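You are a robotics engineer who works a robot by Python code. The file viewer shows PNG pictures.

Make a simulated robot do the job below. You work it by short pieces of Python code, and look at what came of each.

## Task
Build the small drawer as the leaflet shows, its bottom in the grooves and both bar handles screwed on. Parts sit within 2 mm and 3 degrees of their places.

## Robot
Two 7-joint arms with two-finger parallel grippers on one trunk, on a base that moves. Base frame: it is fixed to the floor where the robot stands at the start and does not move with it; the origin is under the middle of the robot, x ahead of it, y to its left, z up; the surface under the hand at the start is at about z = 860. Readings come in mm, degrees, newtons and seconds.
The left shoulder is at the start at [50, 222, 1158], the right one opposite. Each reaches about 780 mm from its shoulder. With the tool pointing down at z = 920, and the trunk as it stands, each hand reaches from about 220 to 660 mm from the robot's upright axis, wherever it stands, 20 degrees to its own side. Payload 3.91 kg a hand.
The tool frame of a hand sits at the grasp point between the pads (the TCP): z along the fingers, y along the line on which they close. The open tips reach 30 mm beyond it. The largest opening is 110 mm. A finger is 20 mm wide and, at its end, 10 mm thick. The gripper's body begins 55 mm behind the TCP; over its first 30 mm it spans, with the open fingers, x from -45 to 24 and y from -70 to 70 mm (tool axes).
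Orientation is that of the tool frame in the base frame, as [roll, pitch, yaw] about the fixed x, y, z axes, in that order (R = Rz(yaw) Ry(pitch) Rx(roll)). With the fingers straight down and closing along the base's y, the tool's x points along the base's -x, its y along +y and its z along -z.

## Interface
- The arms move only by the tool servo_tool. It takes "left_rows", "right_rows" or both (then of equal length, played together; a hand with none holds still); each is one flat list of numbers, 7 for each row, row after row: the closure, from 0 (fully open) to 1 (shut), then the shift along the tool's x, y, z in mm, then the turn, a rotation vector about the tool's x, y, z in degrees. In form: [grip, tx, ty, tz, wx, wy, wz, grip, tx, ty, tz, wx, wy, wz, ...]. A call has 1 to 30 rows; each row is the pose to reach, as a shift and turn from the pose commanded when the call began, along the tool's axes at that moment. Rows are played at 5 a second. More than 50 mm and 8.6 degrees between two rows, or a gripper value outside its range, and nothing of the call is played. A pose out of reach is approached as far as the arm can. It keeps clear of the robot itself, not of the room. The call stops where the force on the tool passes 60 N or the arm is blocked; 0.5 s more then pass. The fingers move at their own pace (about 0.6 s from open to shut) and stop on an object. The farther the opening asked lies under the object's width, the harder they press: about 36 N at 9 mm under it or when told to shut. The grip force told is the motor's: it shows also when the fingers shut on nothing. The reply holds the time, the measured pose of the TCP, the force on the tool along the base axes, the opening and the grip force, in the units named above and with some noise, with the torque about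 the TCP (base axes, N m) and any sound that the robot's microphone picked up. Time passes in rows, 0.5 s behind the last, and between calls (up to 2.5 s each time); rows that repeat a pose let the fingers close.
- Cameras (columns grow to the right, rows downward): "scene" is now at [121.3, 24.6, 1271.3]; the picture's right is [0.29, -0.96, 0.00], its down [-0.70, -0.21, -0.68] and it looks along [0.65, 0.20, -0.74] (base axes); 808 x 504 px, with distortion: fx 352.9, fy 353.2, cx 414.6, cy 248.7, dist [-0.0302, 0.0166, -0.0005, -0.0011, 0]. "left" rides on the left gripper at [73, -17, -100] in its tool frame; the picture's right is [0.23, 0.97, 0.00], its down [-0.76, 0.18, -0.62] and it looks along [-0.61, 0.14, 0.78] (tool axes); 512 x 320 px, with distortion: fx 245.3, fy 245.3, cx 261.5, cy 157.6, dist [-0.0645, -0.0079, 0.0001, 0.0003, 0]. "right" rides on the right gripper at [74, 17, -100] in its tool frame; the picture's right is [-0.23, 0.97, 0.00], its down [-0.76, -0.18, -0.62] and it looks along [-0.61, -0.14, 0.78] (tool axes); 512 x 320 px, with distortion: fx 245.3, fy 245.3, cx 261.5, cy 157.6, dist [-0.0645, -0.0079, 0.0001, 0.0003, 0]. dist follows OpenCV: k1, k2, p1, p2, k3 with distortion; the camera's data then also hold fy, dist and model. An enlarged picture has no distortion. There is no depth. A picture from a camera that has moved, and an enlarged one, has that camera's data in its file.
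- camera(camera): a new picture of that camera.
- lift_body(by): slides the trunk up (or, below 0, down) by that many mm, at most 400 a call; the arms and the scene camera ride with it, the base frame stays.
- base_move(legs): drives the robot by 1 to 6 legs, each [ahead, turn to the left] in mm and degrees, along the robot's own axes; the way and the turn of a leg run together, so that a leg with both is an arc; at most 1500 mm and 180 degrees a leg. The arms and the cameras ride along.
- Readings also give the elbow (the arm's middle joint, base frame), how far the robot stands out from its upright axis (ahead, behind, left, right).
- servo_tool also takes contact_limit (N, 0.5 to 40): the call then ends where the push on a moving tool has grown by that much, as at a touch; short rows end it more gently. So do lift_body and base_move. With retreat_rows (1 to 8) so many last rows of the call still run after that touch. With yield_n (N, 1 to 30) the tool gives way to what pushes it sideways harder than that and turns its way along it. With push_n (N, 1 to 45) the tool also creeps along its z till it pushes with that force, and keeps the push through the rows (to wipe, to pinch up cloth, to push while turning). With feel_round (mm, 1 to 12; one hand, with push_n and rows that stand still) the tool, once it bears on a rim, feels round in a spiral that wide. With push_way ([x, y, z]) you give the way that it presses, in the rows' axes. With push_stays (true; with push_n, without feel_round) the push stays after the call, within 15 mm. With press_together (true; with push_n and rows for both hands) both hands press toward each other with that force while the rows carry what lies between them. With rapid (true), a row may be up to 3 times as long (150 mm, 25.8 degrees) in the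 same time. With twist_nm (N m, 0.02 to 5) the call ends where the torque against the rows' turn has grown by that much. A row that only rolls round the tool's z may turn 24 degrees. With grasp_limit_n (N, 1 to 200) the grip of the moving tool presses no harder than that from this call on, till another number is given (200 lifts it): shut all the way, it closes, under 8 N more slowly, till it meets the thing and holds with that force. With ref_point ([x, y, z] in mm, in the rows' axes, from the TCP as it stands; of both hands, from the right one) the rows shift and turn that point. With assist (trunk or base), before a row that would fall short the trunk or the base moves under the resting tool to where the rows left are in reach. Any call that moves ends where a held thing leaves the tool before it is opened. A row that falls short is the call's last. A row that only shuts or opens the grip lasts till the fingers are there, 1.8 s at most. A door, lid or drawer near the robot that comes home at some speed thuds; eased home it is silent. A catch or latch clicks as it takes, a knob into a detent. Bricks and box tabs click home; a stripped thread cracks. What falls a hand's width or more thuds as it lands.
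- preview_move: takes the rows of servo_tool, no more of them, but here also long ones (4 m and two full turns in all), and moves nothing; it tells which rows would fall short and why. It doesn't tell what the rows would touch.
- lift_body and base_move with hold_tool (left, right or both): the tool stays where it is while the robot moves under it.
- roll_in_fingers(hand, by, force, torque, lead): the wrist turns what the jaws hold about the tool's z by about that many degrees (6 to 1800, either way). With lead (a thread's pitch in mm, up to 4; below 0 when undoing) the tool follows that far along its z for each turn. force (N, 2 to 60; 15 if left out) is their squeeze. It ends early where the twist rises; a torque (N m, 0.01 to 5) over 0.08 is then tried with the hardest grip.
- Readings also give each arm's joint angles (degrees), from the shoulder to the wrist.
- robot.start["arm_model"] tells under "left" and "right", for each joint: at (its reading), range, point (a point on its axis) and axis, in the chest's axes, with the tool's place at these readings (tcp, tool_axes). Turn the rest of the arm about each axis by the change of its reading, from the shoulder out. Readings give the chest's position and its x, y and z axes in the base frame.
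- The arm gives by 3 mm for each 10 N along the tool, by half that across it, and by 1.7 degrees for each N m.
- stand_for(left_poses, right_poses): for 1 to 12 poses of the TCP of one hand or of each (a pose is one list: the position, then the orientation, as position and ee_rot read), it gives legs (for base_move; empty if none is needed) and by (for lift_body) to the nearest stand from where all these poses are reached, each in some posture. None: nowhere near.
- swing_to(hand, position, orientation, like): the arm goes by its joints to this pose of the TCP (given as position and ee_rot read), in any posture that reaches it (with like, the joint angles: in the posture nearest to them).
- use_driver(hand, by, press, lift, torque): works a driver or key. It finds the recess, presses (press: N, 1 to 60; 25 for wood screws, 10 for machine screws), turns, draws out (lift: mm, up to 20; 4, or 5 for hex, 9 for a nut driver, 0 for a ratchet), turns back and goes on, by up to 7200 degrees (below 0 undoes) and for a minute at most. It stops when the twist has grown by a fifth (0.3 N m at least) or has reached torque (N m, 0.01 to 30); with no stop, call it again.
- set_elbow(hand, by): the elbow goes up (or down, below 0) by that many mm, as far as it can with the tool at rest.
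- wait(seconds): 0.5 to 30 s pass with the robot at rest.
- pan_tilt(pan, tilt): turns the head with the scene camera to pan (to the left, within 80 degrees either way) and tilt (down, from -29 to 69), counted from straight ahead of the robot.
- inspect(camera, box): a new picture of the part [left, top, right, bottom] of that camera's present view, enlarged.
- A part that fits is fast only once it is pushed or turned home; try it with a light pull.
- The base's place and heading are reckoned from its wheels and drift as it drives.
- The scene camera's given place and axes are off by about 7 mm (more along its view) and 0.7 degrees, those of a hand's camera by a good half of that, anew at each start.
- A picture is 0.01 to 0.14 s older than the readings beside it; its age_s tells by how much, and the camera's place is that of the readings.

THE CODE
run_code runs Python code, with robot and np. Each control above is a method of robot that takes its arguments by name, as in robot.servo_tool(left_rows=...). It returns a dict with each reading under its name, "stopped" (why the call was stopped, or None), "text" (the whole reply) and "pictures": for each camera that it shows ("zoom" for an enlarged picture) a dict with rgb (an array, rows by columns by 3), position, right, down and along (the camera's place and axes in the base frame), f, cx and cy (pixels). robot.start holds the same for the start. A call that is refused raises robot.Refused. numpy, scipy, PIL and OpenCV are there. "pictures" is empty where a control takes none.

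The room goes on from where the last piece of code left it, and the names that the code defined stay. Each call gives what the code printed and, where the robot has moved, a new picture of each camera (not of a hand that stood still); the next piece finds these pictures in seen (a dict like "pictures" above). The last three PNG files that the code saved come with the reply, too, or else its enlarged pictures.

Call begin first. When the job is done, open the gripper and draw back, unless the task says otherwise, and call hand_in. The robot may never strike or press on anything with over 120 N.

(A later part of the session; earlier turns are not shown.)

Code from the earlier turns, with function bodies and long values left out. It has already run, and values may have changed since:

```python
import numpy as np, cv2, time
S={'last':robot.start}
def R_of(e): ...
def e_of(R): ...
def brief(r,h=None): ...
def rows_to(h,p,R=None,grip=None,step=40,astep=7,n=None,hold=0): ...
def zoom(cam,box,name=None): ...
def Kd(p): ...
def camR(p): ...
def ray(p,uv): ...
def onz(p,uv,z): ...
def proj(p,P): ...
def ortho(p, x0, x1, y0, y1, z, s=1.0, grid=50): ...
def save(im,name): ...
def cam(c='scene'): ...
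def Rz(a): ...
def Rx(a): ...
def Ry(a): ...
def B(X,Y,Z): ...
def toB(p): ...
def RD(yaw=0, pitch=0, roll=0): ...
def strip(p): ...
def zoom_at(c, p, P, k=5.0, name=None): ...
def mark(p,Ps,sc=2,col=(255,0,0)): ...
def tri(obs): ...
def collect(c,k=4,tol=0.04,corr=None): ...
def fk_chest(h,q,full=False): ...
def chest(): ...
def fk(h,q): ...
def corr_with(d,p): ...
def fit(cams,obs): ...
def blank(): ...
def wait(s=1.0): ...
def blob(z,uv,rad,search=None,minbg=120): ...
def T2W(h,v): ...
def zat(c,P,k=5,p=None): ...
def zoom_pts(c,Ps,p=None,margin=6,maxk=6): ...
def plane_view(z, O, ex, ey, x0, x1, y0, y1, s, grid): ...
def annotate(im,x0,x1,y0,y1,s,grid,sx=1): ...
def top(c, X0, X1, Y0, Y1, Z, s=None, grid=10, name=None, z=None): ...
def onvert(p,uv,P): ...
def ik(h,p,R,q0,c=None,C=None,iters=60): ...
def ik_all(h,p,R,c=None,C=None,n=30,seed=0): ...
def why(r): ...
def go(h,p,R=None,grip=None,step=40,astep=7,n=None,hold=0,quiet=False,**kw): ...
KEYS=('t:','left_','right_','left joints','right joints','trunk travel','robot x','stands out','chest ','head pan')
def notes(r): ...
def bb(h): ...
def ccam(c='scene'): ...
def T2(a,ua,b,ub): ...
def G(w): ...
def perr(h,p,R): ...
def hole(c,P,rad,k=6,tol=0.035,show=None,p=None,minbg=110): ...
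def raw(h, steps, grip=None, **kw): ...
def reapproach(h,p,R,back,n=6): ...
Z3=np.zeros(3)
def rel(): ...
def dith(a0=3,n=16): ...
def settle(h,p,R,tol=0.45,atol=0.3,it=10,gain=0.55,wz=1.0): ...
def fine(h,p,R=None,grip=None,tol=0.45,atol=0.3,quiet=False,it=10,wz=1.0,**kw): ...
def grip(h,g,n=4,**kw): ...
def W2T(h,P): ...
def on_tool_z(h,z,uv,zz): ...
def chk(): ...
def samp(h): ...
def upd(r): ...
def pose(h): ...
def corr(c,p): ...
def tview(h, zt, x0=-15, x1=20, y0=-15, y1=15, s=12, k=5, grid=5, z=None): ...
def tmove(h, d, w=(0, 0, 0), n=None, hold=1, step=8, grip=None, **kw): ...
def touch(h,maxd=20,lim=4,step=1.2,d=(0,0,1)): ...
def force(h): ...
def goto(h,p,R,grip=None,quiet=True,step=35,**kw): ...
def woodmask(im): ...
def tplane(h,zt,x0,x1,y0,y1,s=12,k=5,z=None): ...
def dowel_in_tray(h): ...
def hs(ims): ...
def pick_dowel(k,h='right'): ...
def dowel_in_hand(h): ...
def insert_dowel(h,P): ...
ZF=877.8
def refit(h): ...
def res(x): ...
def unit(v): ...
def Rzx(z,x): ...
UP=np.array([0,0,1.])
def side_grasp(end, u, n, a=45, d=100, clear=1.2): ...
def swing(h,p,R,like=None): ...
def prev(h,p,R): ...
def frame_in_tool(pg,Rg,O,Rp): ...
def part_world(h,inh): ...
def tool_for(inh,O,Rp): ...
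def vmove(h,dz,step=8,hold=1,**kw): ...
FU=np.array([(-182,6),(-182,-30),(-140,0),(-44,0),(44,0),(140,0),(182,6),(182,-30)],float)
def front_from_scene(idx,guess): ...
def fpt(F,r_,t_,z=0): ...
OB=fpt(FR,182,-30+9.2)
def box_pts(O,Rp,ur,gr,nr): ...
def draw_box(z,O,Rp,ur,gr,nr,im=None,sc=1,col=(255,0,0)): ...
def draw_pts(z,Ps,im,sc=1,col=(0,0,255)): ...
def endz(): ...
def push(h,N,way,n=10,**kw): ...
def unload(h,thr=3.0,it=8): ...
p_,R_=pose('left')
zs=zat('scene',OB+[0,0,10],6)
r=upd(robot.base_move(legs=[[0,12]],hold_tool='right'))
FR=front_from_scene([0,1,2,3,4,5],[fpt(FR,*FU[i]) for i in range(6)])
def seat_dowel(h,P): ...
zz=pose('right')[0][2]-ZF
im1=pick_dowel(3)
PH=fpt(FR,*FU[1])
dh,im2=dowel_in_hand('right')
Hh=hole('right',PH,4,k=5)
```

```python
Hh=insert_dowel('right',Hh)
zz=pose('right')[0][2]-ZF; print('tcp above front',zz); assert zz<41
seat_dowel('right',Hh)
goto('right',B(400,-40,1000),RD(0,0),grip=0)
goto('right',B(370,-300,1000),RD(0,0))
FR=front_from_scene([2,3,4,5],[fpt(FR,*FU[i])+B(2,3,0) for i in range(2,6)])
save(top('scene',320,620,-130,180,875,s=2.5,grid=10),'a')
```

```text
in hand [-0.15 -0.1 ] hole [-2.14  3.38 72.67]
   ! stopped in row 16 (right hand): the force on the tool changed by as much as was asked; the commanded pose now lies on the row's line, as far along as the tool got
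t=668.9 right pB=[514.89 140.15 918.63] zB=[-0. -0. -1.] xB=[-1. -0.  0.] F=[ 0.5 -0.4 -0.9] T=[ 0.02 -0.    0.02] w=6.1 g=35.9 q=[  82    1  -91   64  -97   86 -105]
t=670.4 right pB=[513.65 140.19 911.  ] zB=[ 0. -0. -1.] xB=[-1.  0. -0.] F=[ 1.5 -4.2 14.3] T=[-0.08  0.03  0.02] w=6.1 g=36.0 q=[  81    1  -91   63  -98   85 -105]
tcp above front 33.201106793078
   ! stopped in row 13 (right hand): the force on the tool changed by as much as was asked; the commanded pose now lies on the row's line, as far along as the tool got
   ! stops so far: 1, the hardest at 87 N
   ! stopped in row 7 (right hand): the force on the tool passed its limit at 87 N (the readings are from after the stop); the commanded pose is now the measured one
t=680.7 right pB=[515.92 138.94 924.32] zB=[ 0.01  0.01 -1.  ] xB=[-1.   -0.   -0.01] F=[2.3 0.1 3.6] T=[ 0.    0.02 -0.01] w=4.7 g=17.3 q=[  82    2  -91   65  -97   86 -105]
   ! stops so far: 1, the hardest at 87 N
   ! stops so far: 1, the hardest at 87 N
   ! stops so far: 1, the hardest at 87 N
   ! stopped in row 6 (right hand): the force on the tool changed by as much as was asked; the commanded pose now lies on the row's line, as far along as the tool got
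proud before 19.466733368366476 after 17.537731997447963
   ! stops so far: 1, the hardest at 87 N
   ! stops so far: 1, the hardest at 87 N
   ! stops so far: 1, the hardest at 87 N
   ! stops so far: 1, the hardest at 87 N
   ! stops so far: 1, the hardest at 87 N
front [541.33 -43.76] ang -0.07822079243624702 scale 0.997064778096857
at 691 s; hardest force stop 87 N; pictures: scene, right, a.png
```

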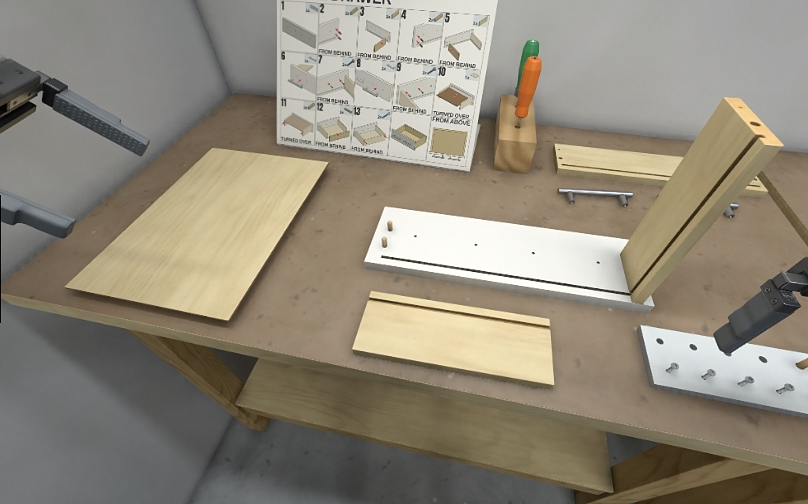

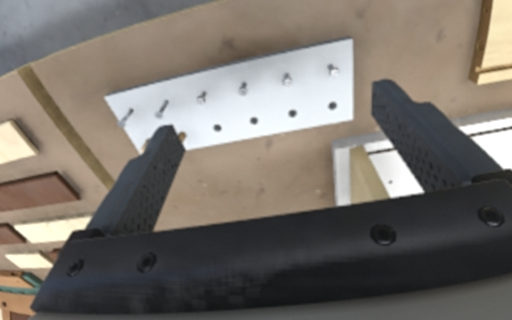

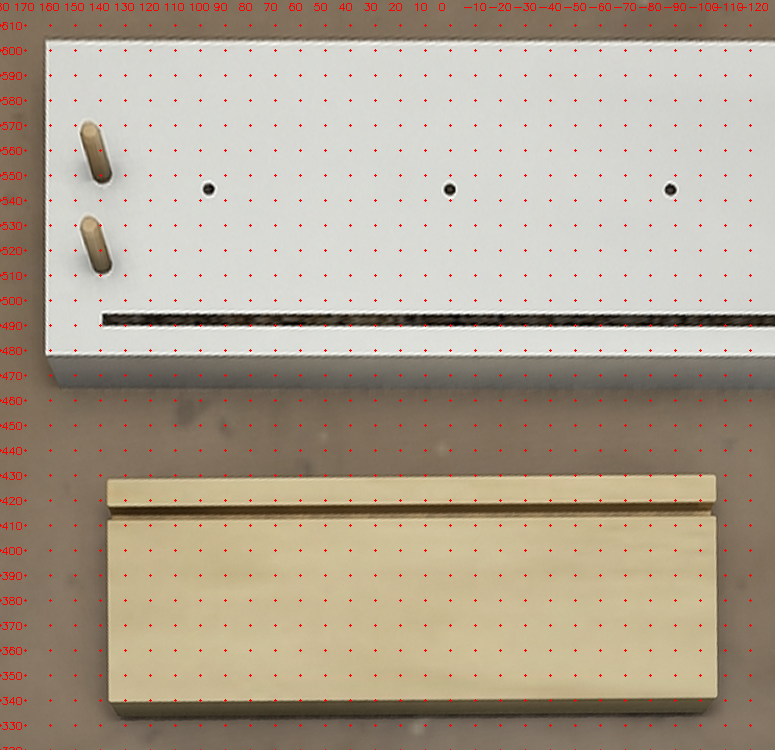

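```python
KEYS=KEYS+('stops so far',)
uA=unit(B(-1.7,243,0)); endA=B(384.2,136.8,867.4)
pk,Rk=side_grasp(endA,uA,UP)
OA=fpt(FR,-182,-30+9.2)
pi_,Ri=side_grasp(OA+[0,0,25],-UP,B(0,-1,0))
for nm,(p_,R_) in (('pick',(pk+[0,0,60],Rk)),('ins',(pi_,Ri))):
    for m,q,pts in ik_all('right',p_,R_,n=30)[:7]: print(nm,round(m),q.round(),'elbow',toB(pts[3]).round())
bb('right'); print(S['st']['chest position'])
```

```text
pick 13 [ 11.  18. -17. 131.  57. -96. 149.] elbow [ 225. -274.  901.]
pick 13 [  17.   30.  -27.  131. -117.   84.  -24.] elbow [ 255. -327.  932.]
pick 13 [  34.   48.  -48.  131. -110.   63.  -15.] elbow [ 305. -386. 1009.]
pick 13 [  34.   48.  -49.  131. -110.   63.  -14.] elbow [ 306. -387. 1012.]
pick 13 [  34.   48.  -49.  131. -110.   63.  -15.] elbow [ 306. -387. 1012.]
pick 11 [ 23.  39. -35. 131.  67. -74. 161.] elbow [ 279. -359.  965.]
pick 6 [   7.    2.   -9.  131. -132.  109.  -41.] elbow [ 194. -204.  885.]
ins 43 [ 60.  24. -52.  94.  79. -72. -22.] elbow [ 400. -257. 1050.]
ins 42 [ 60.  23. -51.  94.  78. -73. -22.] elbow [ 400. -255. 1048.]
ins 38 [ 56.  20. -45.  94.  74. -77. -23.] elbow [ 392. -243. 1030.]
ins 29 [ 50.  13. -35.  94.  66. -86. -26.] elbow [ 377. -213. 1002.]
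ins 27 [ 106.   28. -116.   94.  -51.   30.  145.] elbow [ 418. -274. 1245.]
ins 21 [ 45.   6. -26.  94.  58. -94. -31.] elbow [ 359. -180.  982.]
ins 11 [  41.   -6.  -14.   94.   46. -104.  -38.] elbow [ 334. -130.  969.]
t=690.8 right pB=[ 370.15 -299.94 1000.34] zB=[-0.  0. -1.] xB=[-1.    0.01  0.  ] F=[ 0.2 -0.   0.6] T=[ 0.01 -0.01 -0.03] w=109.5 g=0.0 q=[  82  100  -80  137  -87   91 -131]
[39.7, 8.0, 1177.8]
at 691 s; pictures: none, as the robot has not moved
```

```python
r=upd(robot.base_move(legs=[[0,-12]])); notes(r); print(S['st']['robot x, y, heading'])
goto('right',B(380,-100,1020),RD(-20,0))
prev('right',pk+[0,0,60],Rk)
goto('right',pk+[0,0,80],Rk); goto('right',pk+[0,0,45],Rk,quiet=False); print(toB(S['st']['right_elbow']))
save(top('right',325,450,10,150,875,s=5,grid=10,z=zoom_pts('right',[B(x,y,875) for x in (335,435) for y in(30,145)])),'a')
```

```text
[35.9, 5.8, 11.2]
every row is in reach
t=698.7 right pB=[386.04  15.17 934.83] zB=[-0.    0.71 -0.71] xB=[-0.01  0.71  0.71] F=[-0.8 -0.  -0.1] T=[ 0.01 -0.    0.  ] w=109.5 g=0.0 q=[  59   39  -78  119 -102   51  -18]
[ 301.8  -394.33 1058.3 ]
at 699 s; pictures: scene, right, left, a.png
```

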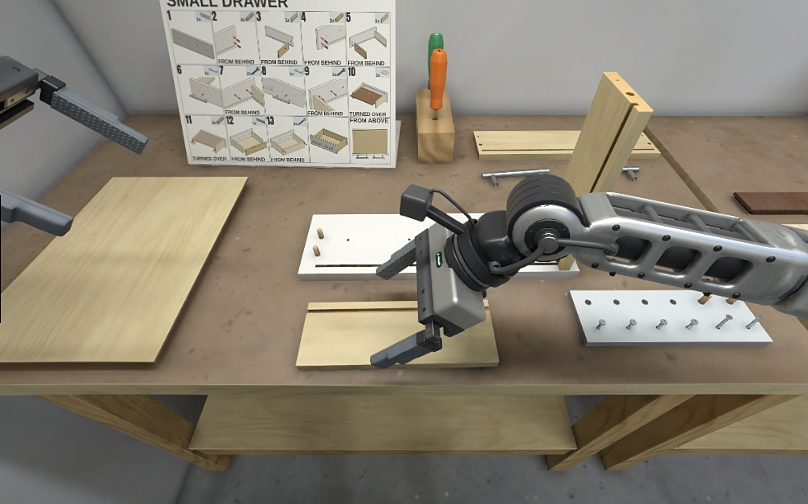

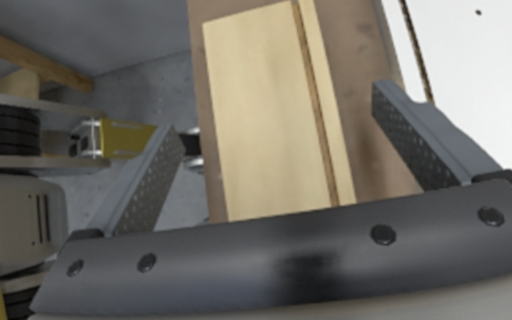

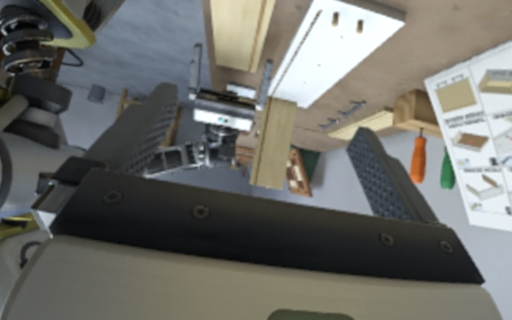

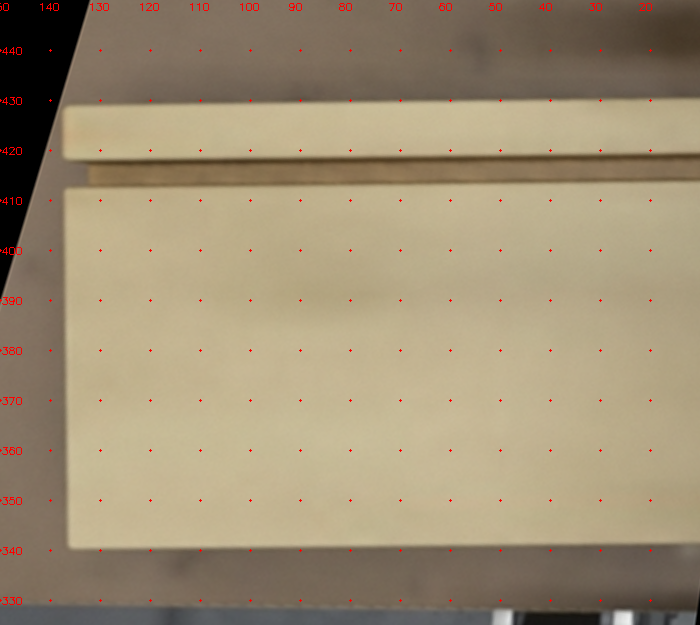

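```python
uA=unit(B(-0.0105,1,0)); endA=B(384.65,136.9,867.4); pk,Rk=side_grasp(endA,uA,UP)
goto('right',pk+[0,0,8],Rk,step=10)
r=raw('right',[([0,0,-(i+1)*0.8],Z3) for i in range(18)],contact_limit=4); bb('right')
raw('right',[([0,0,1.0],Z3)]*2)
grip('right',1,n=6); bb('right')
pg,Rg=pose('right'); gA=np.cross(uA,UP); INA=frame_in_tool(pg,Rg,endA,np.stack([uA,gA,UP],1)); print(INA,toB(gA))
raw('right',[([0,0,3*(i+1)],Z3) for i in range(5)]+[([0,0,15+16*(i+1)],Z3) for i in range(11)]); bb('right')
r=robot.preview_move(right_rows=[float(x) for i in range(22) for x in (1,0,0,0,0,0,165*(i+1)/22)]); print(r['text'])
```

```text
! stopped in row 14 (right hand): the force on the tool changed by as much as was asked; the commanded pose now lies on the row's line, as far along as the tool got
t=703.3 right pB=[385.44  16.04 888.29] zB=[-0.    0.71 -0.7 ] xB=[-0.01  0.7   0.71] F=[-0.2 -0.5  0.7] T=[-0.03 -0.01 -0.02] w=109.5 g=0.1 q=[  54   38  -80  115 -105   47  -22]
t=705.3 right pB=[385.08  16.05 888.82] zB=[-0.    0.71 -0.71] xB=[-0.01  0.71  0.71] F=[ 1.   0.2 -0.7] T=[-0.01  0.    0.01] w=89.6 g=35.9 q=[  54   38  -80  115 -105   47  -22]
(array([ 70.11,   0.57, 100.74]), array([[ 0.71,  0.  ,  0.71],
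       [-0.  ,  1.  ,  0.  ],
       [ 0.71,  0.  , -0.71]])) [1.   0.01 0.  ]
t=708.9 right pB=[ 386.78   18.24 1081.38] zB=[-0.01  0.71 -0.71] xB=[-0.01  0.71  0.71] F=[ 0.8 -0.6 -2.3] T=[ 0.02 -0.01 -0.01] w=89.6 g=35.6 q=[ 76  37 -66 122 -86  64  -8]
every row is in reach
at 709 s; pictures: scene, right
```

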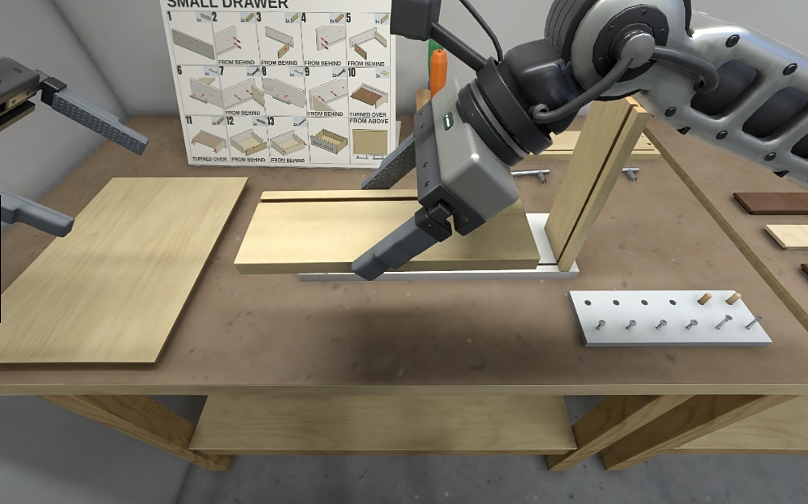

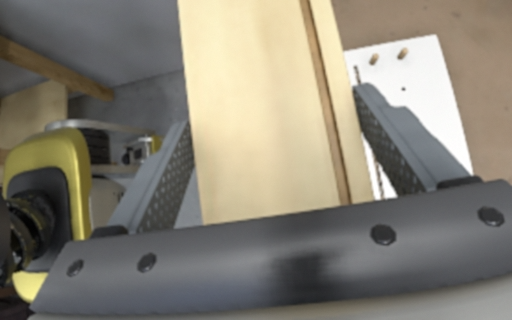

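```python
tmove('right',[0,0,0],[0,0,160],n=22); bb('right')
RI_A=Rz(FR[1])@np.stack([-UP,B(-1,0,0),B(0,-1,0)],1)
pw,Rw=tool_for(INA,B(430,100,960),RI_A); prev('right',pw,Rw); goto('right',pw,Rw,quiet=False)
save(top('scene',460,620,-240,180,ZF,s=2,grid=20),'a')
print(toB(S['st']['right_elbow']))
```

```text
t=713.7 right pB=[ 386.54   16.98 1079.35] zB=[-0.01  0.7  -0.71] xB=[ 0.35 -0.66 -0.66] F=[ 0.3  0.  -2.5] T=[-0.03 -0.   -0.03] w=89.6 g=35.6 q=[ 80  38 -70 122 -84  61 152]
every row is in reach
t=715.4 right pB=[ 429.98   79.23 1080.94] zB=[ 0.    0.7  -0.71] xB=[-0.   -0.71 -0.7 ] F=[ 0.5  0.6 -3.2] T=[-0.06  0.02  0.  ] w=89.6 g=36.1 q=[ 82  24 -74 107 -86  60 170]
[ 367.99 -328.45 1142.2 ]
at 715 s; pictures: scene, right, a.png
```

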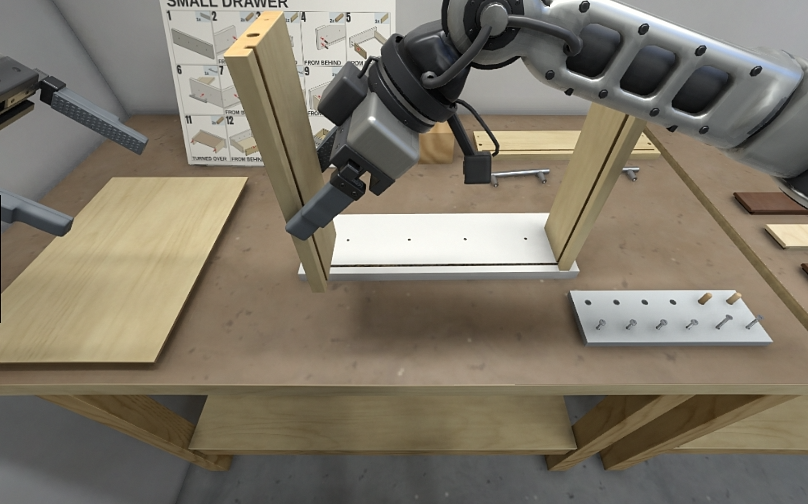

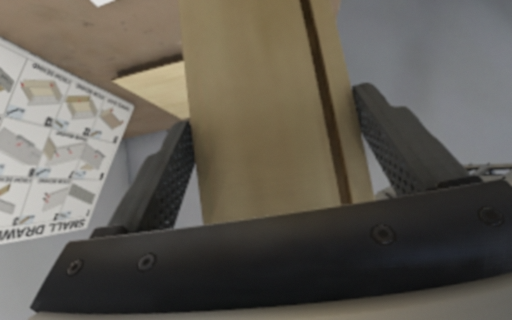

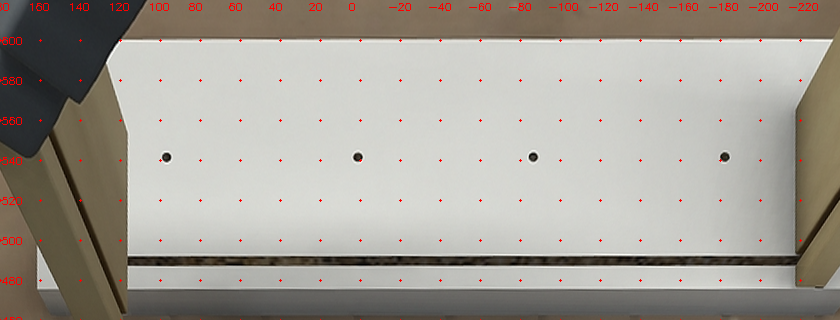

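```python
FR=front_from_scene([2,3,4,5],[fpt(FR,*FU[i]) for i in range(2,6)])
RI_A=Rz(FR[1])@np.stack([-UP,B(-1,0,0),B(0,-1,0)],1); OA=fpt(FR,-182,-30+9.2)
pw,Rw=tool_for(INA,OA+B(-40,0,60),RI_A); goto('right',pw,Rw,quiet=False,contact_limit=12)
r=upd(robot.set_elbow(hand='right',by=50)); notes(r); print(toB(S['st']['right_elbow']))
pw,Rw=tool_for(INA,OA+[0,0,30],RI_A); goto('right',pw,Rw,step=10,quiet=False,contact_limit=12); print(toB(S['st']['right_elbow']))
prev('left',B(385,215,975),RD(-15,22))
```

```text
front [541.36 -42.97] ang 0.04676070875717005 scale 0.9968447384141088
t=719.0 right pB=[ 481.79  116.7  1058.32] zB=[-0.01  0.71 -0.71] xB=[ 0.   -0.71 -0.71] F=[-0.8  0.2 -1.8] T=[-0.06 -0.03  0.03] w=89.6 g=36.1 q=[ 80  15 -75  90 -85  60 160]
[ 381.71 -287.21 1188.1 ]
t=723.3 right pB=[ 521.29  116.72 1027.66] zB=[-0.01  0.71 -0.71] xB=[-0.   -0.71 -0.71] F=[-0.1 -0.7 -2.2] T=[-0.07 -0.06 -0.01] w=89.6 g=35.4 q=[ 88  13 -89  79 -70  50 147]
[ 384.77 -269.88 1163.6 ]
every row is in reach
at 723 s; pictures: scene, right, 1406_zoom.png, 1407_zoom.png, 1408_zoom.png
```

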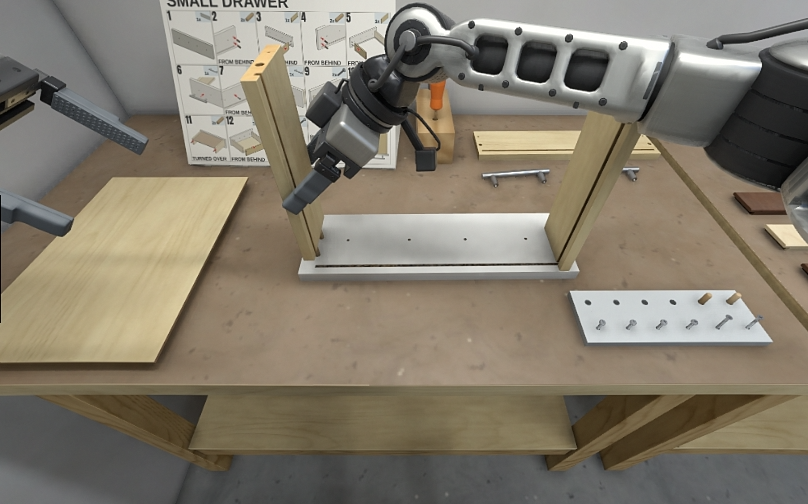

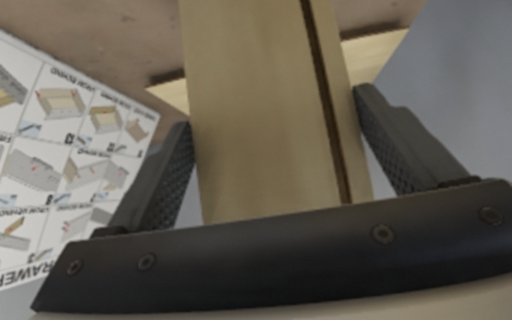

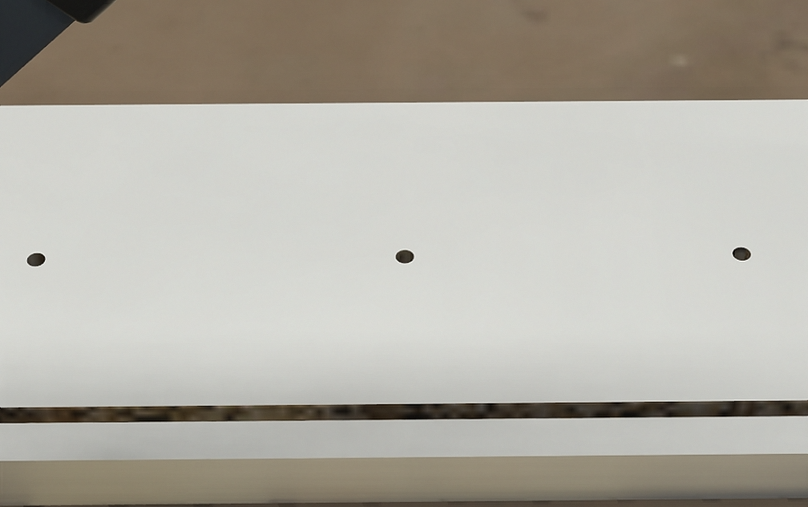

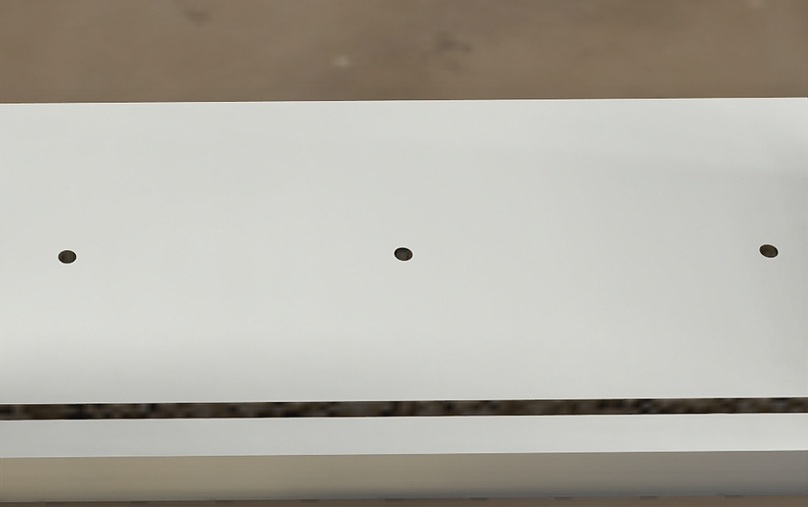

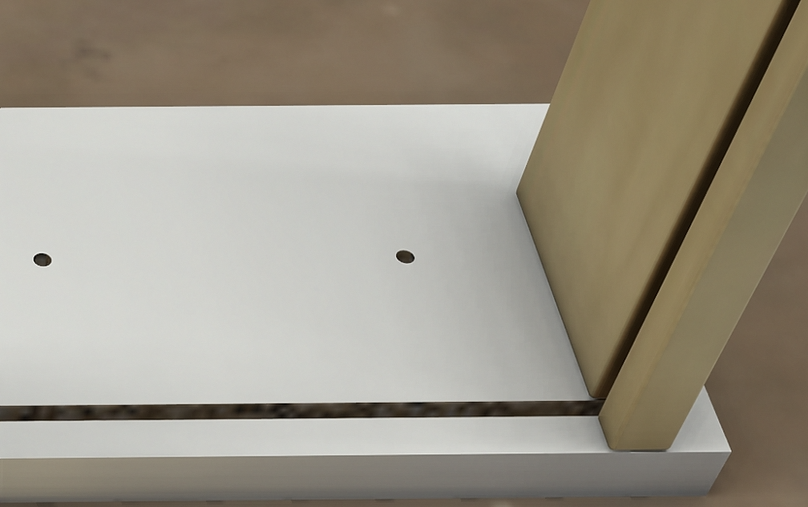

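```python
goto('left',B(385,215,985),RD(-15,22),quiet=False)
O_,R_=part_world('right',INA); print(toB(O_),toB(OA))
DW=[fpt(FR,-182,t,z) for t in(6,-30) for z in(0,18)]
zs=zat('scene',OA+[0,0,20],6); a=draw_pts(zs,DW,draw_box(zs,O_,R_,(0,-244),(-45,45),(-7.5,7.5)))
zr=zat('left',OA+[0,0,20],3.5); b=draw_pts(zr,DW,draw_box(zr,O_,R_,(0,-244),(-45,45),(-7.5,7.5),sc=1.6),1.6)
save(hs([a[:,200:620],b[:,150:700]]),'a')
```

```text
t=726.1 left pB=[385.23 214.31 984.72] zB=[ 0.37 -0.1  -0.93] xB=[-0.89  0.24 -0.38] F=[ 0.2 -0.4 -0.6] T=[-0.01 -0.04  0.01] w=109.9 g=0.1 q=[ 53  67 -55 142  64 -88  53]
[519.87 138.24 906.92] [520.41 139.02 877.8 ]
at 726 s; pictures: scene, left, a.png
```

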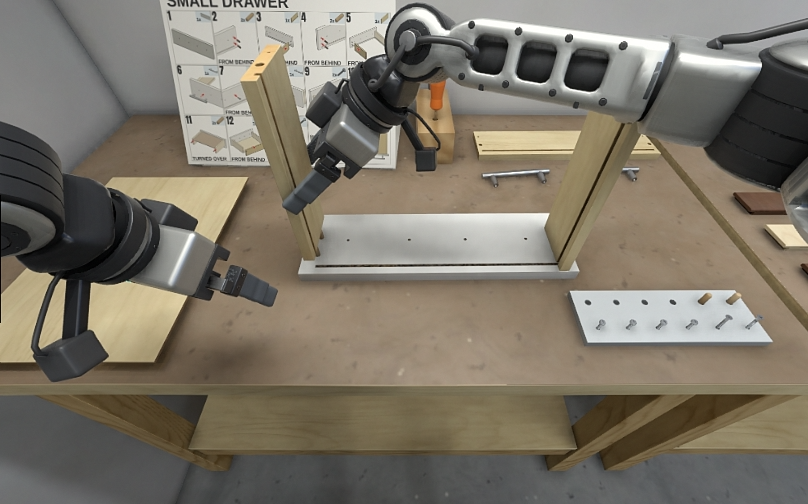

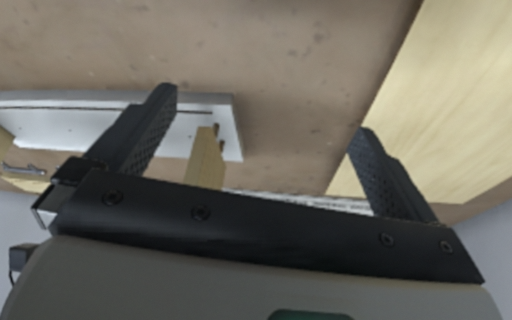

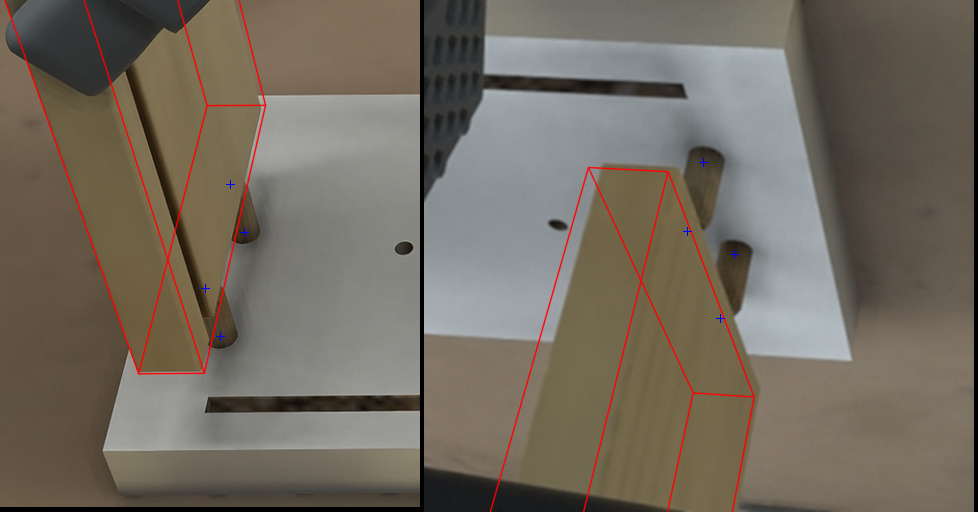

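```python
def endz(): return part_world('right',INA)[0][2]-ZF
raw('right',[(B(0.3,-0.4,-2*(i+1)),Z3) for i in range(4)])
r=vmove('right',-20,step=0.8,hold=0,contact_limit=7); bb('right'); print('gap',endz())
if endz()<16.3:
    push('right',24,-UP); bb('right'); print('gap',endz())
zs=zat('scene',OA+[0,0,20],6); zr=zat('left',OA+[0,0,20],3.5)
save(hs([zs['rgb'][:,200:620],zr['rgb']]),'a')
```

```text
! stopped in row 13 (right hand): the force on the tool changed by as much as was asked; the commanded pose now lies on the row's line, as far along as the tool got
t=730.5 right pB=[ 521.06  117.25 1013.89] zB=[-0.    0.71 -0.71] xB=[-0.   -0.71 -0.71] F=[-0.5 -0.1 -0.7] T=[-0.05 -0.03 -0.04] w=89.6 g=35.6 q=[ 86  13 -90  79 -70  48 147]
gap 15.289007450116628
t=732.7 right pB=[ 520.73  117.77 1010.91] zB=[ 0.    0.72 -0.69] xB=[ 0.   -0.69 -0.72] F=[-1.3 -2.3 21.4] T=[0.19 0.09 0.03] w=89.6 g=36.0 q=[ 85  14 -90  79 -70  47 146]
gap 12.82427715097026
at 733 s; pictures: scene, right, a.png
```

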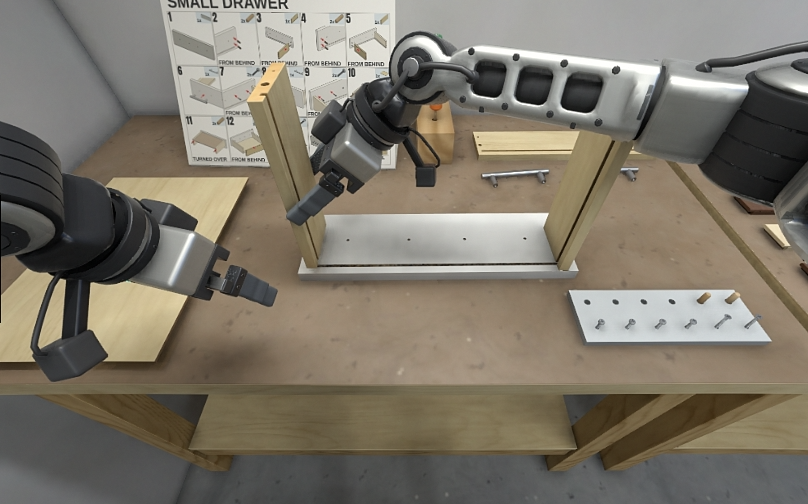

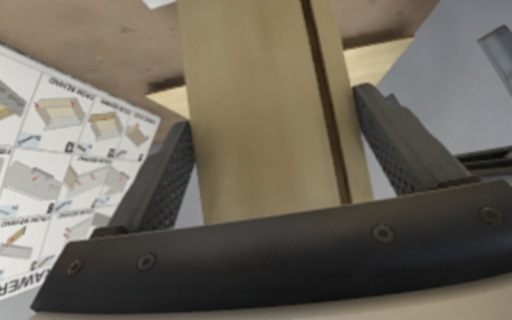

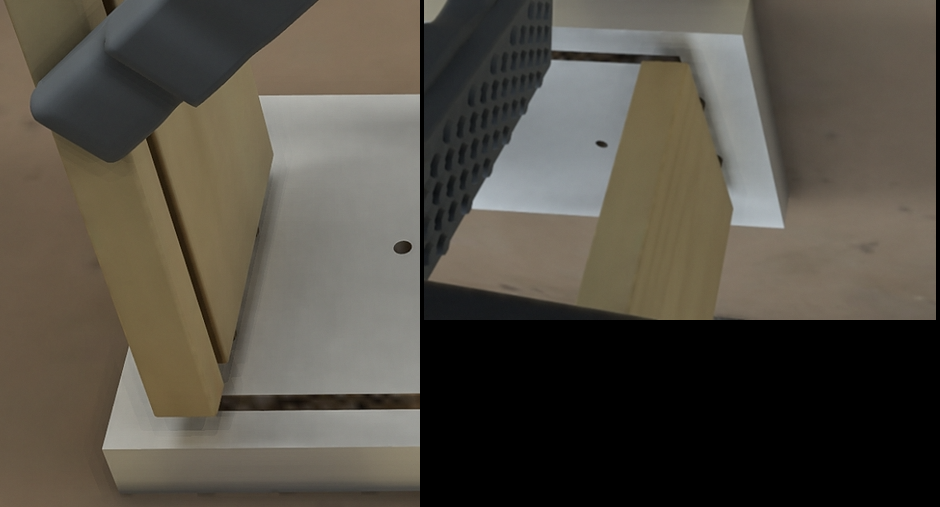

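```python
blank()
unload('right'); grip('right',G(104)); bb('right')
goto('left',B(390,330,1080),RD(0,10),grip=1)
Pt=fpt(FR,-182,-12,0); Pt[2]=1188
goto('left',B(470,320,1190),RD(0,0),quiet=False)
goto('left',Pt,RD(0,0),quiet=False)
save(top('left',465,560,105,175,1135,s=4,grid=10),'a')
```

```text
t=739.3 right pB=[ 521.47  119.27 1011.31] zB=[ 0.    0.71 -0.71] xB=[ 0.   -0.71 -0.71] F=[ 0.1 -0.2 -0.2] T=[0.01 0.02 0.01] w=103.6 g=0.1 q=[ 86  13 -90  79 -71  48 147]
t=743.1 left pB=[ 469.19  320.52 1189.17] zB=[ 0. -0. -1.] xB=[-1. -0. -0.] F=[-0.3 -0.   0.5] T=[ 0.    0.01 -0.01] w=0.0 g=27.9 q=[ 115   57  -86   90  105 -115   37]
t=744.8 left pB=[ 528.59  138.96 1188.45] zB=[-0.  0. -1.] xB=[-1. -0.  0.] F=[-0.7 -0.4 -0.1] T=[ 0.01 -0.   -0.02] w=0.0 g=28.4 q=[ 117   26  -94   74  111 -105   50]
at 745 s; pictures: scene, right, left, a.png
```

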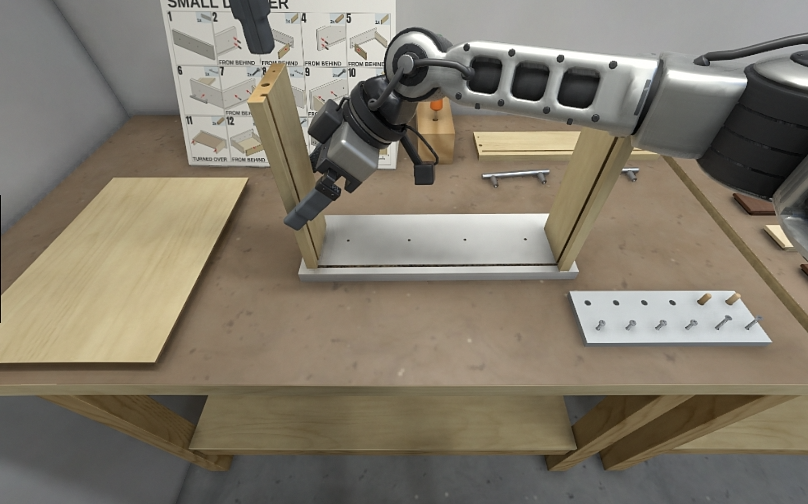

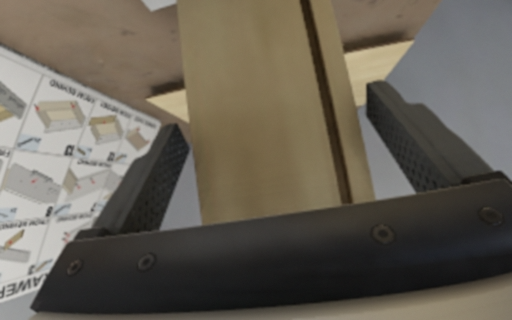

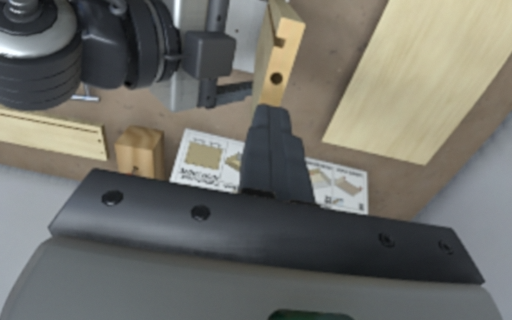

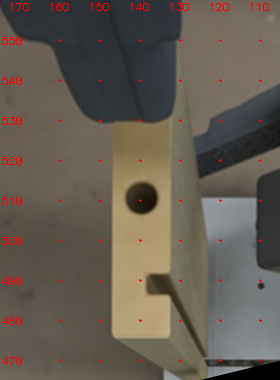

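```python
touch('left',maxd=29); print('top',pose('left')[0][2]-30)
for i in range(16):
    F=force('left')[2]
    if F>51: break
    tmove('left',[0,0,min(5,(55-F)*0.3)],n=4,hold=2)
print(toB(force('left')).round(1),'top',pose('left')[0][2]-30)
grip('right',1,n=6); bb('right')
for i in range(14):
    Fr=force('right')[2]
    if Fr<32: vmove('right',-min(4,(35-Fr)*0.3),step=1.5,hold=2)
    Fl=force('left')[2]
    if Fl<53: tmove('left',[0,0,min(2.5,(55-Fl)*0.3)],n=3,hold=2)
    print(toB(force('left')).round(1),toB(force('right')).round(1),'top',round(pose('left')[0][2]-30,1),'right z',round(pose('right')[0][2],1))
    if force('right')[2]+force('left')[2]>85: break
zs=zat('scene',OA+[0,0,10],6); save(zs['rgb'],'a')
```

```text
! stopped in row 24 (left hand): the force on the tool changed by as much as was asked; the commanded pose now lies on the row's line, as far along as the tool got
top 1134.4029927396882
[ 3.8  2.9 52.2] top 1127.3294445369218
t=762.1 right pB=[ 520.72  118.96 1012.74] zB=[ 0.01  0.71 -0.71] xB=[ 0.   -0.71 -0.71] F=[ 3.6  1.  -0.6] T=[ 0.01 -0.11  0.02] w=89.4 g=35.5 q=[ 86  13 -90  79 -71  48 147]
[ 1.5  1.6 52. ] [3.9 1.7 4. ] top 1127.3 right z 1011.8
[ 3.1  3.4 51.7] [ 3.9  1.  10.4] top 1125.9 right z 1011.5
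[ 4.2  3.5 53.3] [ 1.8 -0.9 12.9] top 1124.0 right z 1010.3
[ 3.6  3.7 52.4] [ 2.2  0.5 18.1] top 1123.9 right z 1008.1
[ 3.4  4.3 52.6] [ 1.8 -0.9 22.2] top 1123.3 right z 1007.3
[ 7.3  5.4 54.4] [ 0.6 -3.2 27.8] top 1123.4 right z 1007.0
[ 7.1  6.3 53.2] [ 0.2 -3.8 31. ] top 1123.5 right z 1007.4
[ 8.9  5.2 53.1] [ 1.1 -3.6 31.9] top 1123.5 right z 1006.7
[ 7.8  7.1 53.9] [-0.2 -3.1 33.7] top 1123.5 right z 1005.8
at 778 s; pictures: scene, right, left, a.png
```

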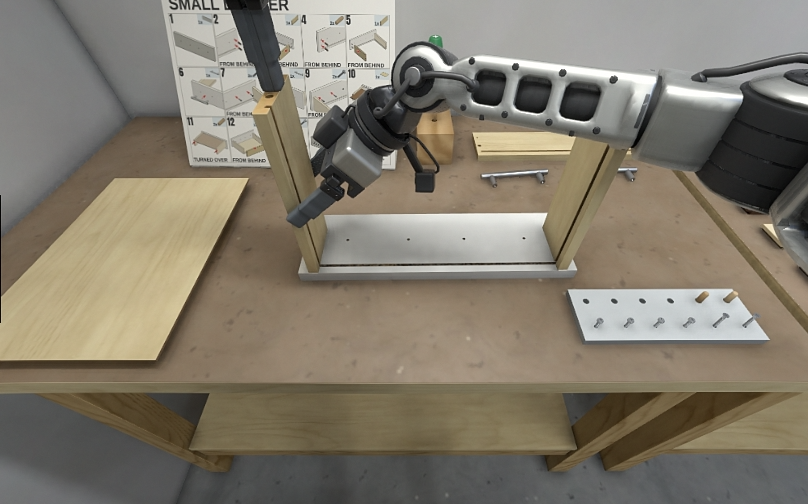

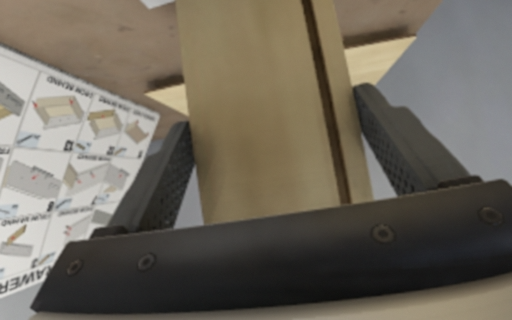

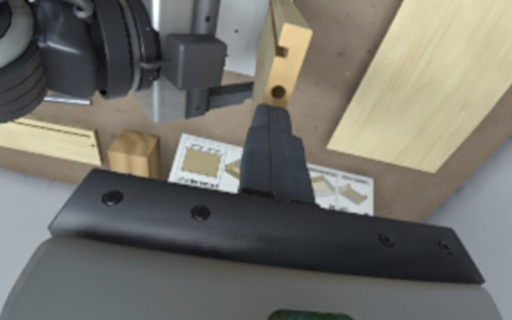

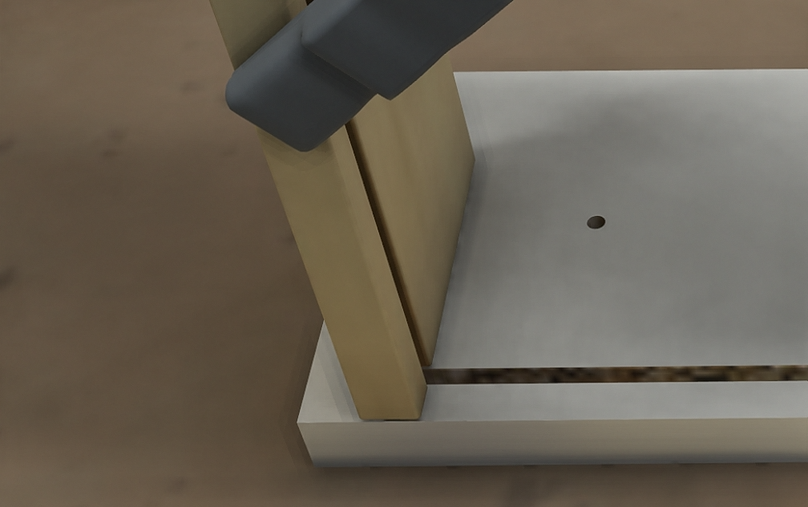

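```python
unload('right'); grip('right',0)
unload('left'); vmove('left',30,step=6)
goto('left',B(470,330,1190),RD(0,0)); goto('left',B(330,420,1100),RD(0,0))
p_,R_=pose('right'); goto('right',p_+B(0,-45,30),R_,step=15,contact_limit=10)
goto('right',B(370,50,1060),R_,step=25,contact_limit=10,quiet=False)
def RL(yaw,lean=45):
    # fingers lean toward azimuth yaw (bench), camera on the upper side
    return RD(yaw+180,-lean)
print(toB(RL(0)[:,2]),toB(RL(0)[:,0]))
prev('right',B(390,-80,1050),RL(0))
FR=front_from_scene([2,3,4,5],[fpt(FR,*FU[i]) for i in range(2,6)]); blank()
```

```text
t=805.2 right pB=[ 370.53   49.51 1060.58] zB=[ 0.    0.71 -0.71] xB=[-0.   -0.71 -0.71] F=[-0.1 -0.1 -0.5] T=[0.03 0.03 0.  ] w=109.6 g=0.1 q=[ 117   30 -114  124  -70   25  172]
[ 0.71 -0.   -0.71] [ 0.71 -0.    0.71]
every row is in reach
front [0.03 0.  ] ang -79.86856180133556 scale 3.9267976853672155
at 805 s; pictures: scene, right, left
```

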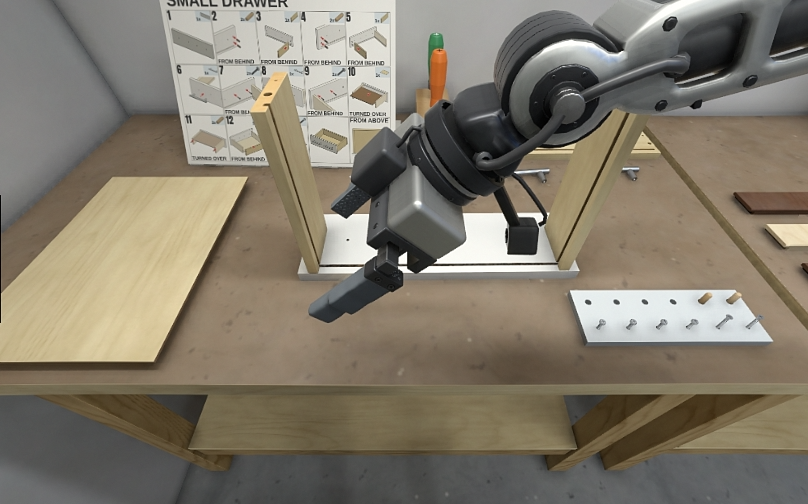

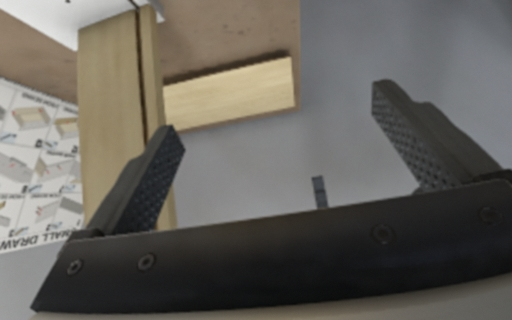

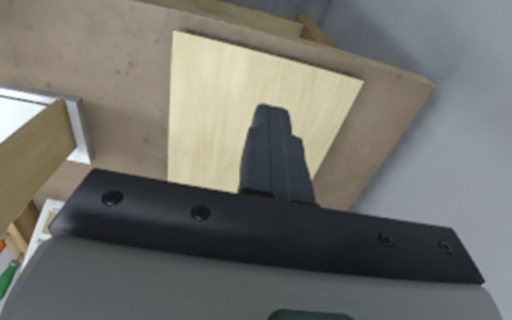

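```python
FR=(B(541.36,-42.97,ZF),0.05)
tmove('right',[0,0,0],[0,0,-170],n=22); bb('right')
goto('right',B(370,-150,1040),RL(80),grip=G(18),quiet=False)
HEAD=np.array([0,0,24.0])
def tcp_for(P,R,off=HEAD): return np.array(P)-R@off
SC=[B(386-0.3*k,-245.5-40*k,887.5) for k in range(6)]
RP=RL(80)
goto('right',tcp_for(SC[0]+[0,0,30],RP),RP,quiet=False)
save(top('right',372,402,-260,-230,887.5,s=14,grid=5),'a')
FR=front_from_scene([2,3,4,5],[fpt(FR,*FU[i]) for i in range(2,6)])
```

```text
t=810.0 right pB=[ 369.99   50.66 1060.03] zB=[ 0.    0.7  -0.71] xB=[0.17 0.7  0.69] F=[ 0.1 -0.  -0.6] T=[0.   0.01 0.  ] w=109.6 g=0.0 q=[100  34 -96 124 -83  40   9]
t=812.5 right pB=[ 369.81 -149.5  1039.36] zB=[ 0.12  0.69 -0.71] xB=[0.12 0.7  0.7 ] F=[ 0.6  0.3 -0.5] T=[-0.05 -0.03 -0.01] w=17.9 g=0.1 q=[ 97  78 -97 135 -67  49 -32]
t=814.7 right pB=[ 384.26 -261.9   935.04] zB=[ 0.12  0.7  -0.71] xB=[0.12 0.7  0.71] F=[ 0.1  0.6 -0.5] T=[ 0.02  0.03 -0.02] w=17.9 g=0.0 q=[  82   88 -103  118  -55   48  -73]
front [541.28 -42.72] ang 0.04359939506153405 scale 0.9970965700276797
at 815 s; pictures: scene, right, a.png
```

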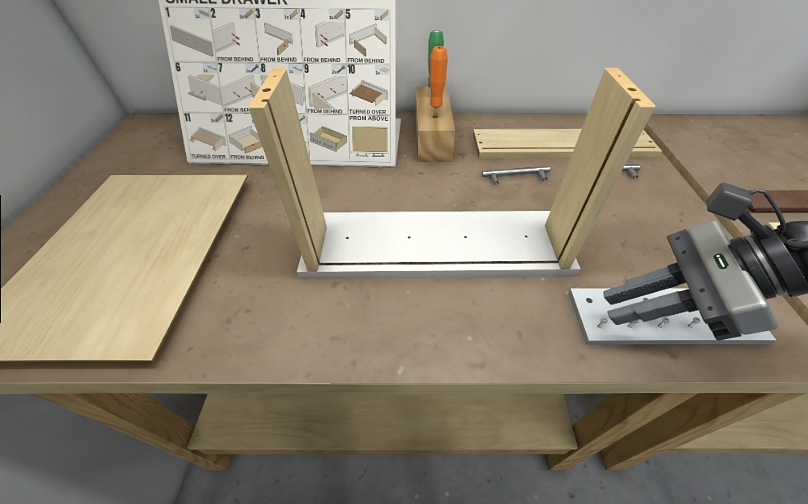

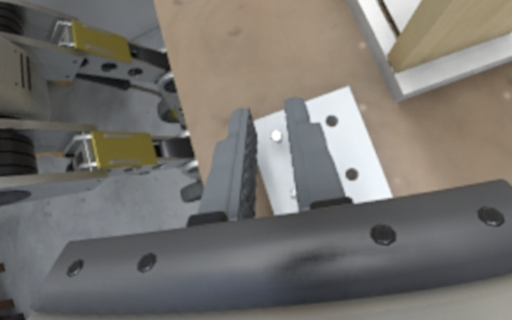

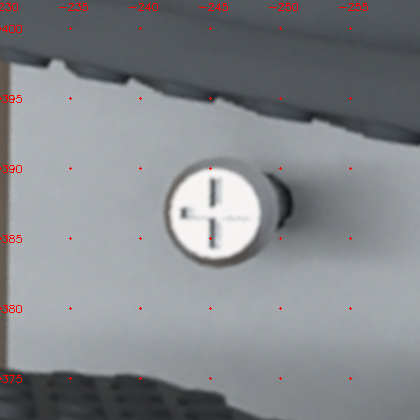

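```python
def pick_screw(P,R,zc,N=25):
    # P: measured top centre of the head (in the present pose's frame); zc: height of the head's middle
    Q=np.array([P[0],P[1],zc]); d=tcp_for(Q,R)-pose('right')[0]
    raw('right',[(d*np.array([1,1,min(1,(i+1)/8)]),Z3) for i in range(9)],contact_limit=6)
    grip('right',1,n=7,grasp_limit_n=N); bb('right')
    raw('right',[([0,0,2*(i+1)],Z3) for i in range(7)]+[([0,0,14+8*(i+1)],Z3) for i in range(4)])
pick_screw(B(386.7,-245.2,0),RP,886)
bb('right')
c=T2W('right',HEAD)
zr=zat('right',c,6); zs=zat('scene',c,6)
a=draw_pts(zr,[c+[0,0,1.5],c-[0,0,26]],np.ascontiguousarray(zr['rgb'])); b=draw_pts(zs,[c+[0,0,1.5],c-[0,0,26]],np.ascontiguousarray(zs['rgb']))
save(hs([a,b[100:420,200:620]]),'a')
```

```text
t=818.7 right pB=[ 382.67 -261.44  902.09] zB=[ 0.12  0.7  -0.71] xB=[0.12 0.7  0.71] F=[ 0.7 -0.2 -0.2] T=[-0.02 -0.03  0.02] w=6.6 g=31.7 q=[  78   86 -106  116  -54   44  -78]
t=821.2 right pB=[ 382.16 -263.5   947.17] zB=[ 0.12  0.7  -0.71] xB=[0.12 0.7  0.71] F=[ 0.9  0.1 -0.2] T=[-0.01  0.    0.  ] w=6.6 g=31.8 q=[  82   90 -100  119  -55   50  -71]
at 821 s; pictures: scene, right, a.png
```

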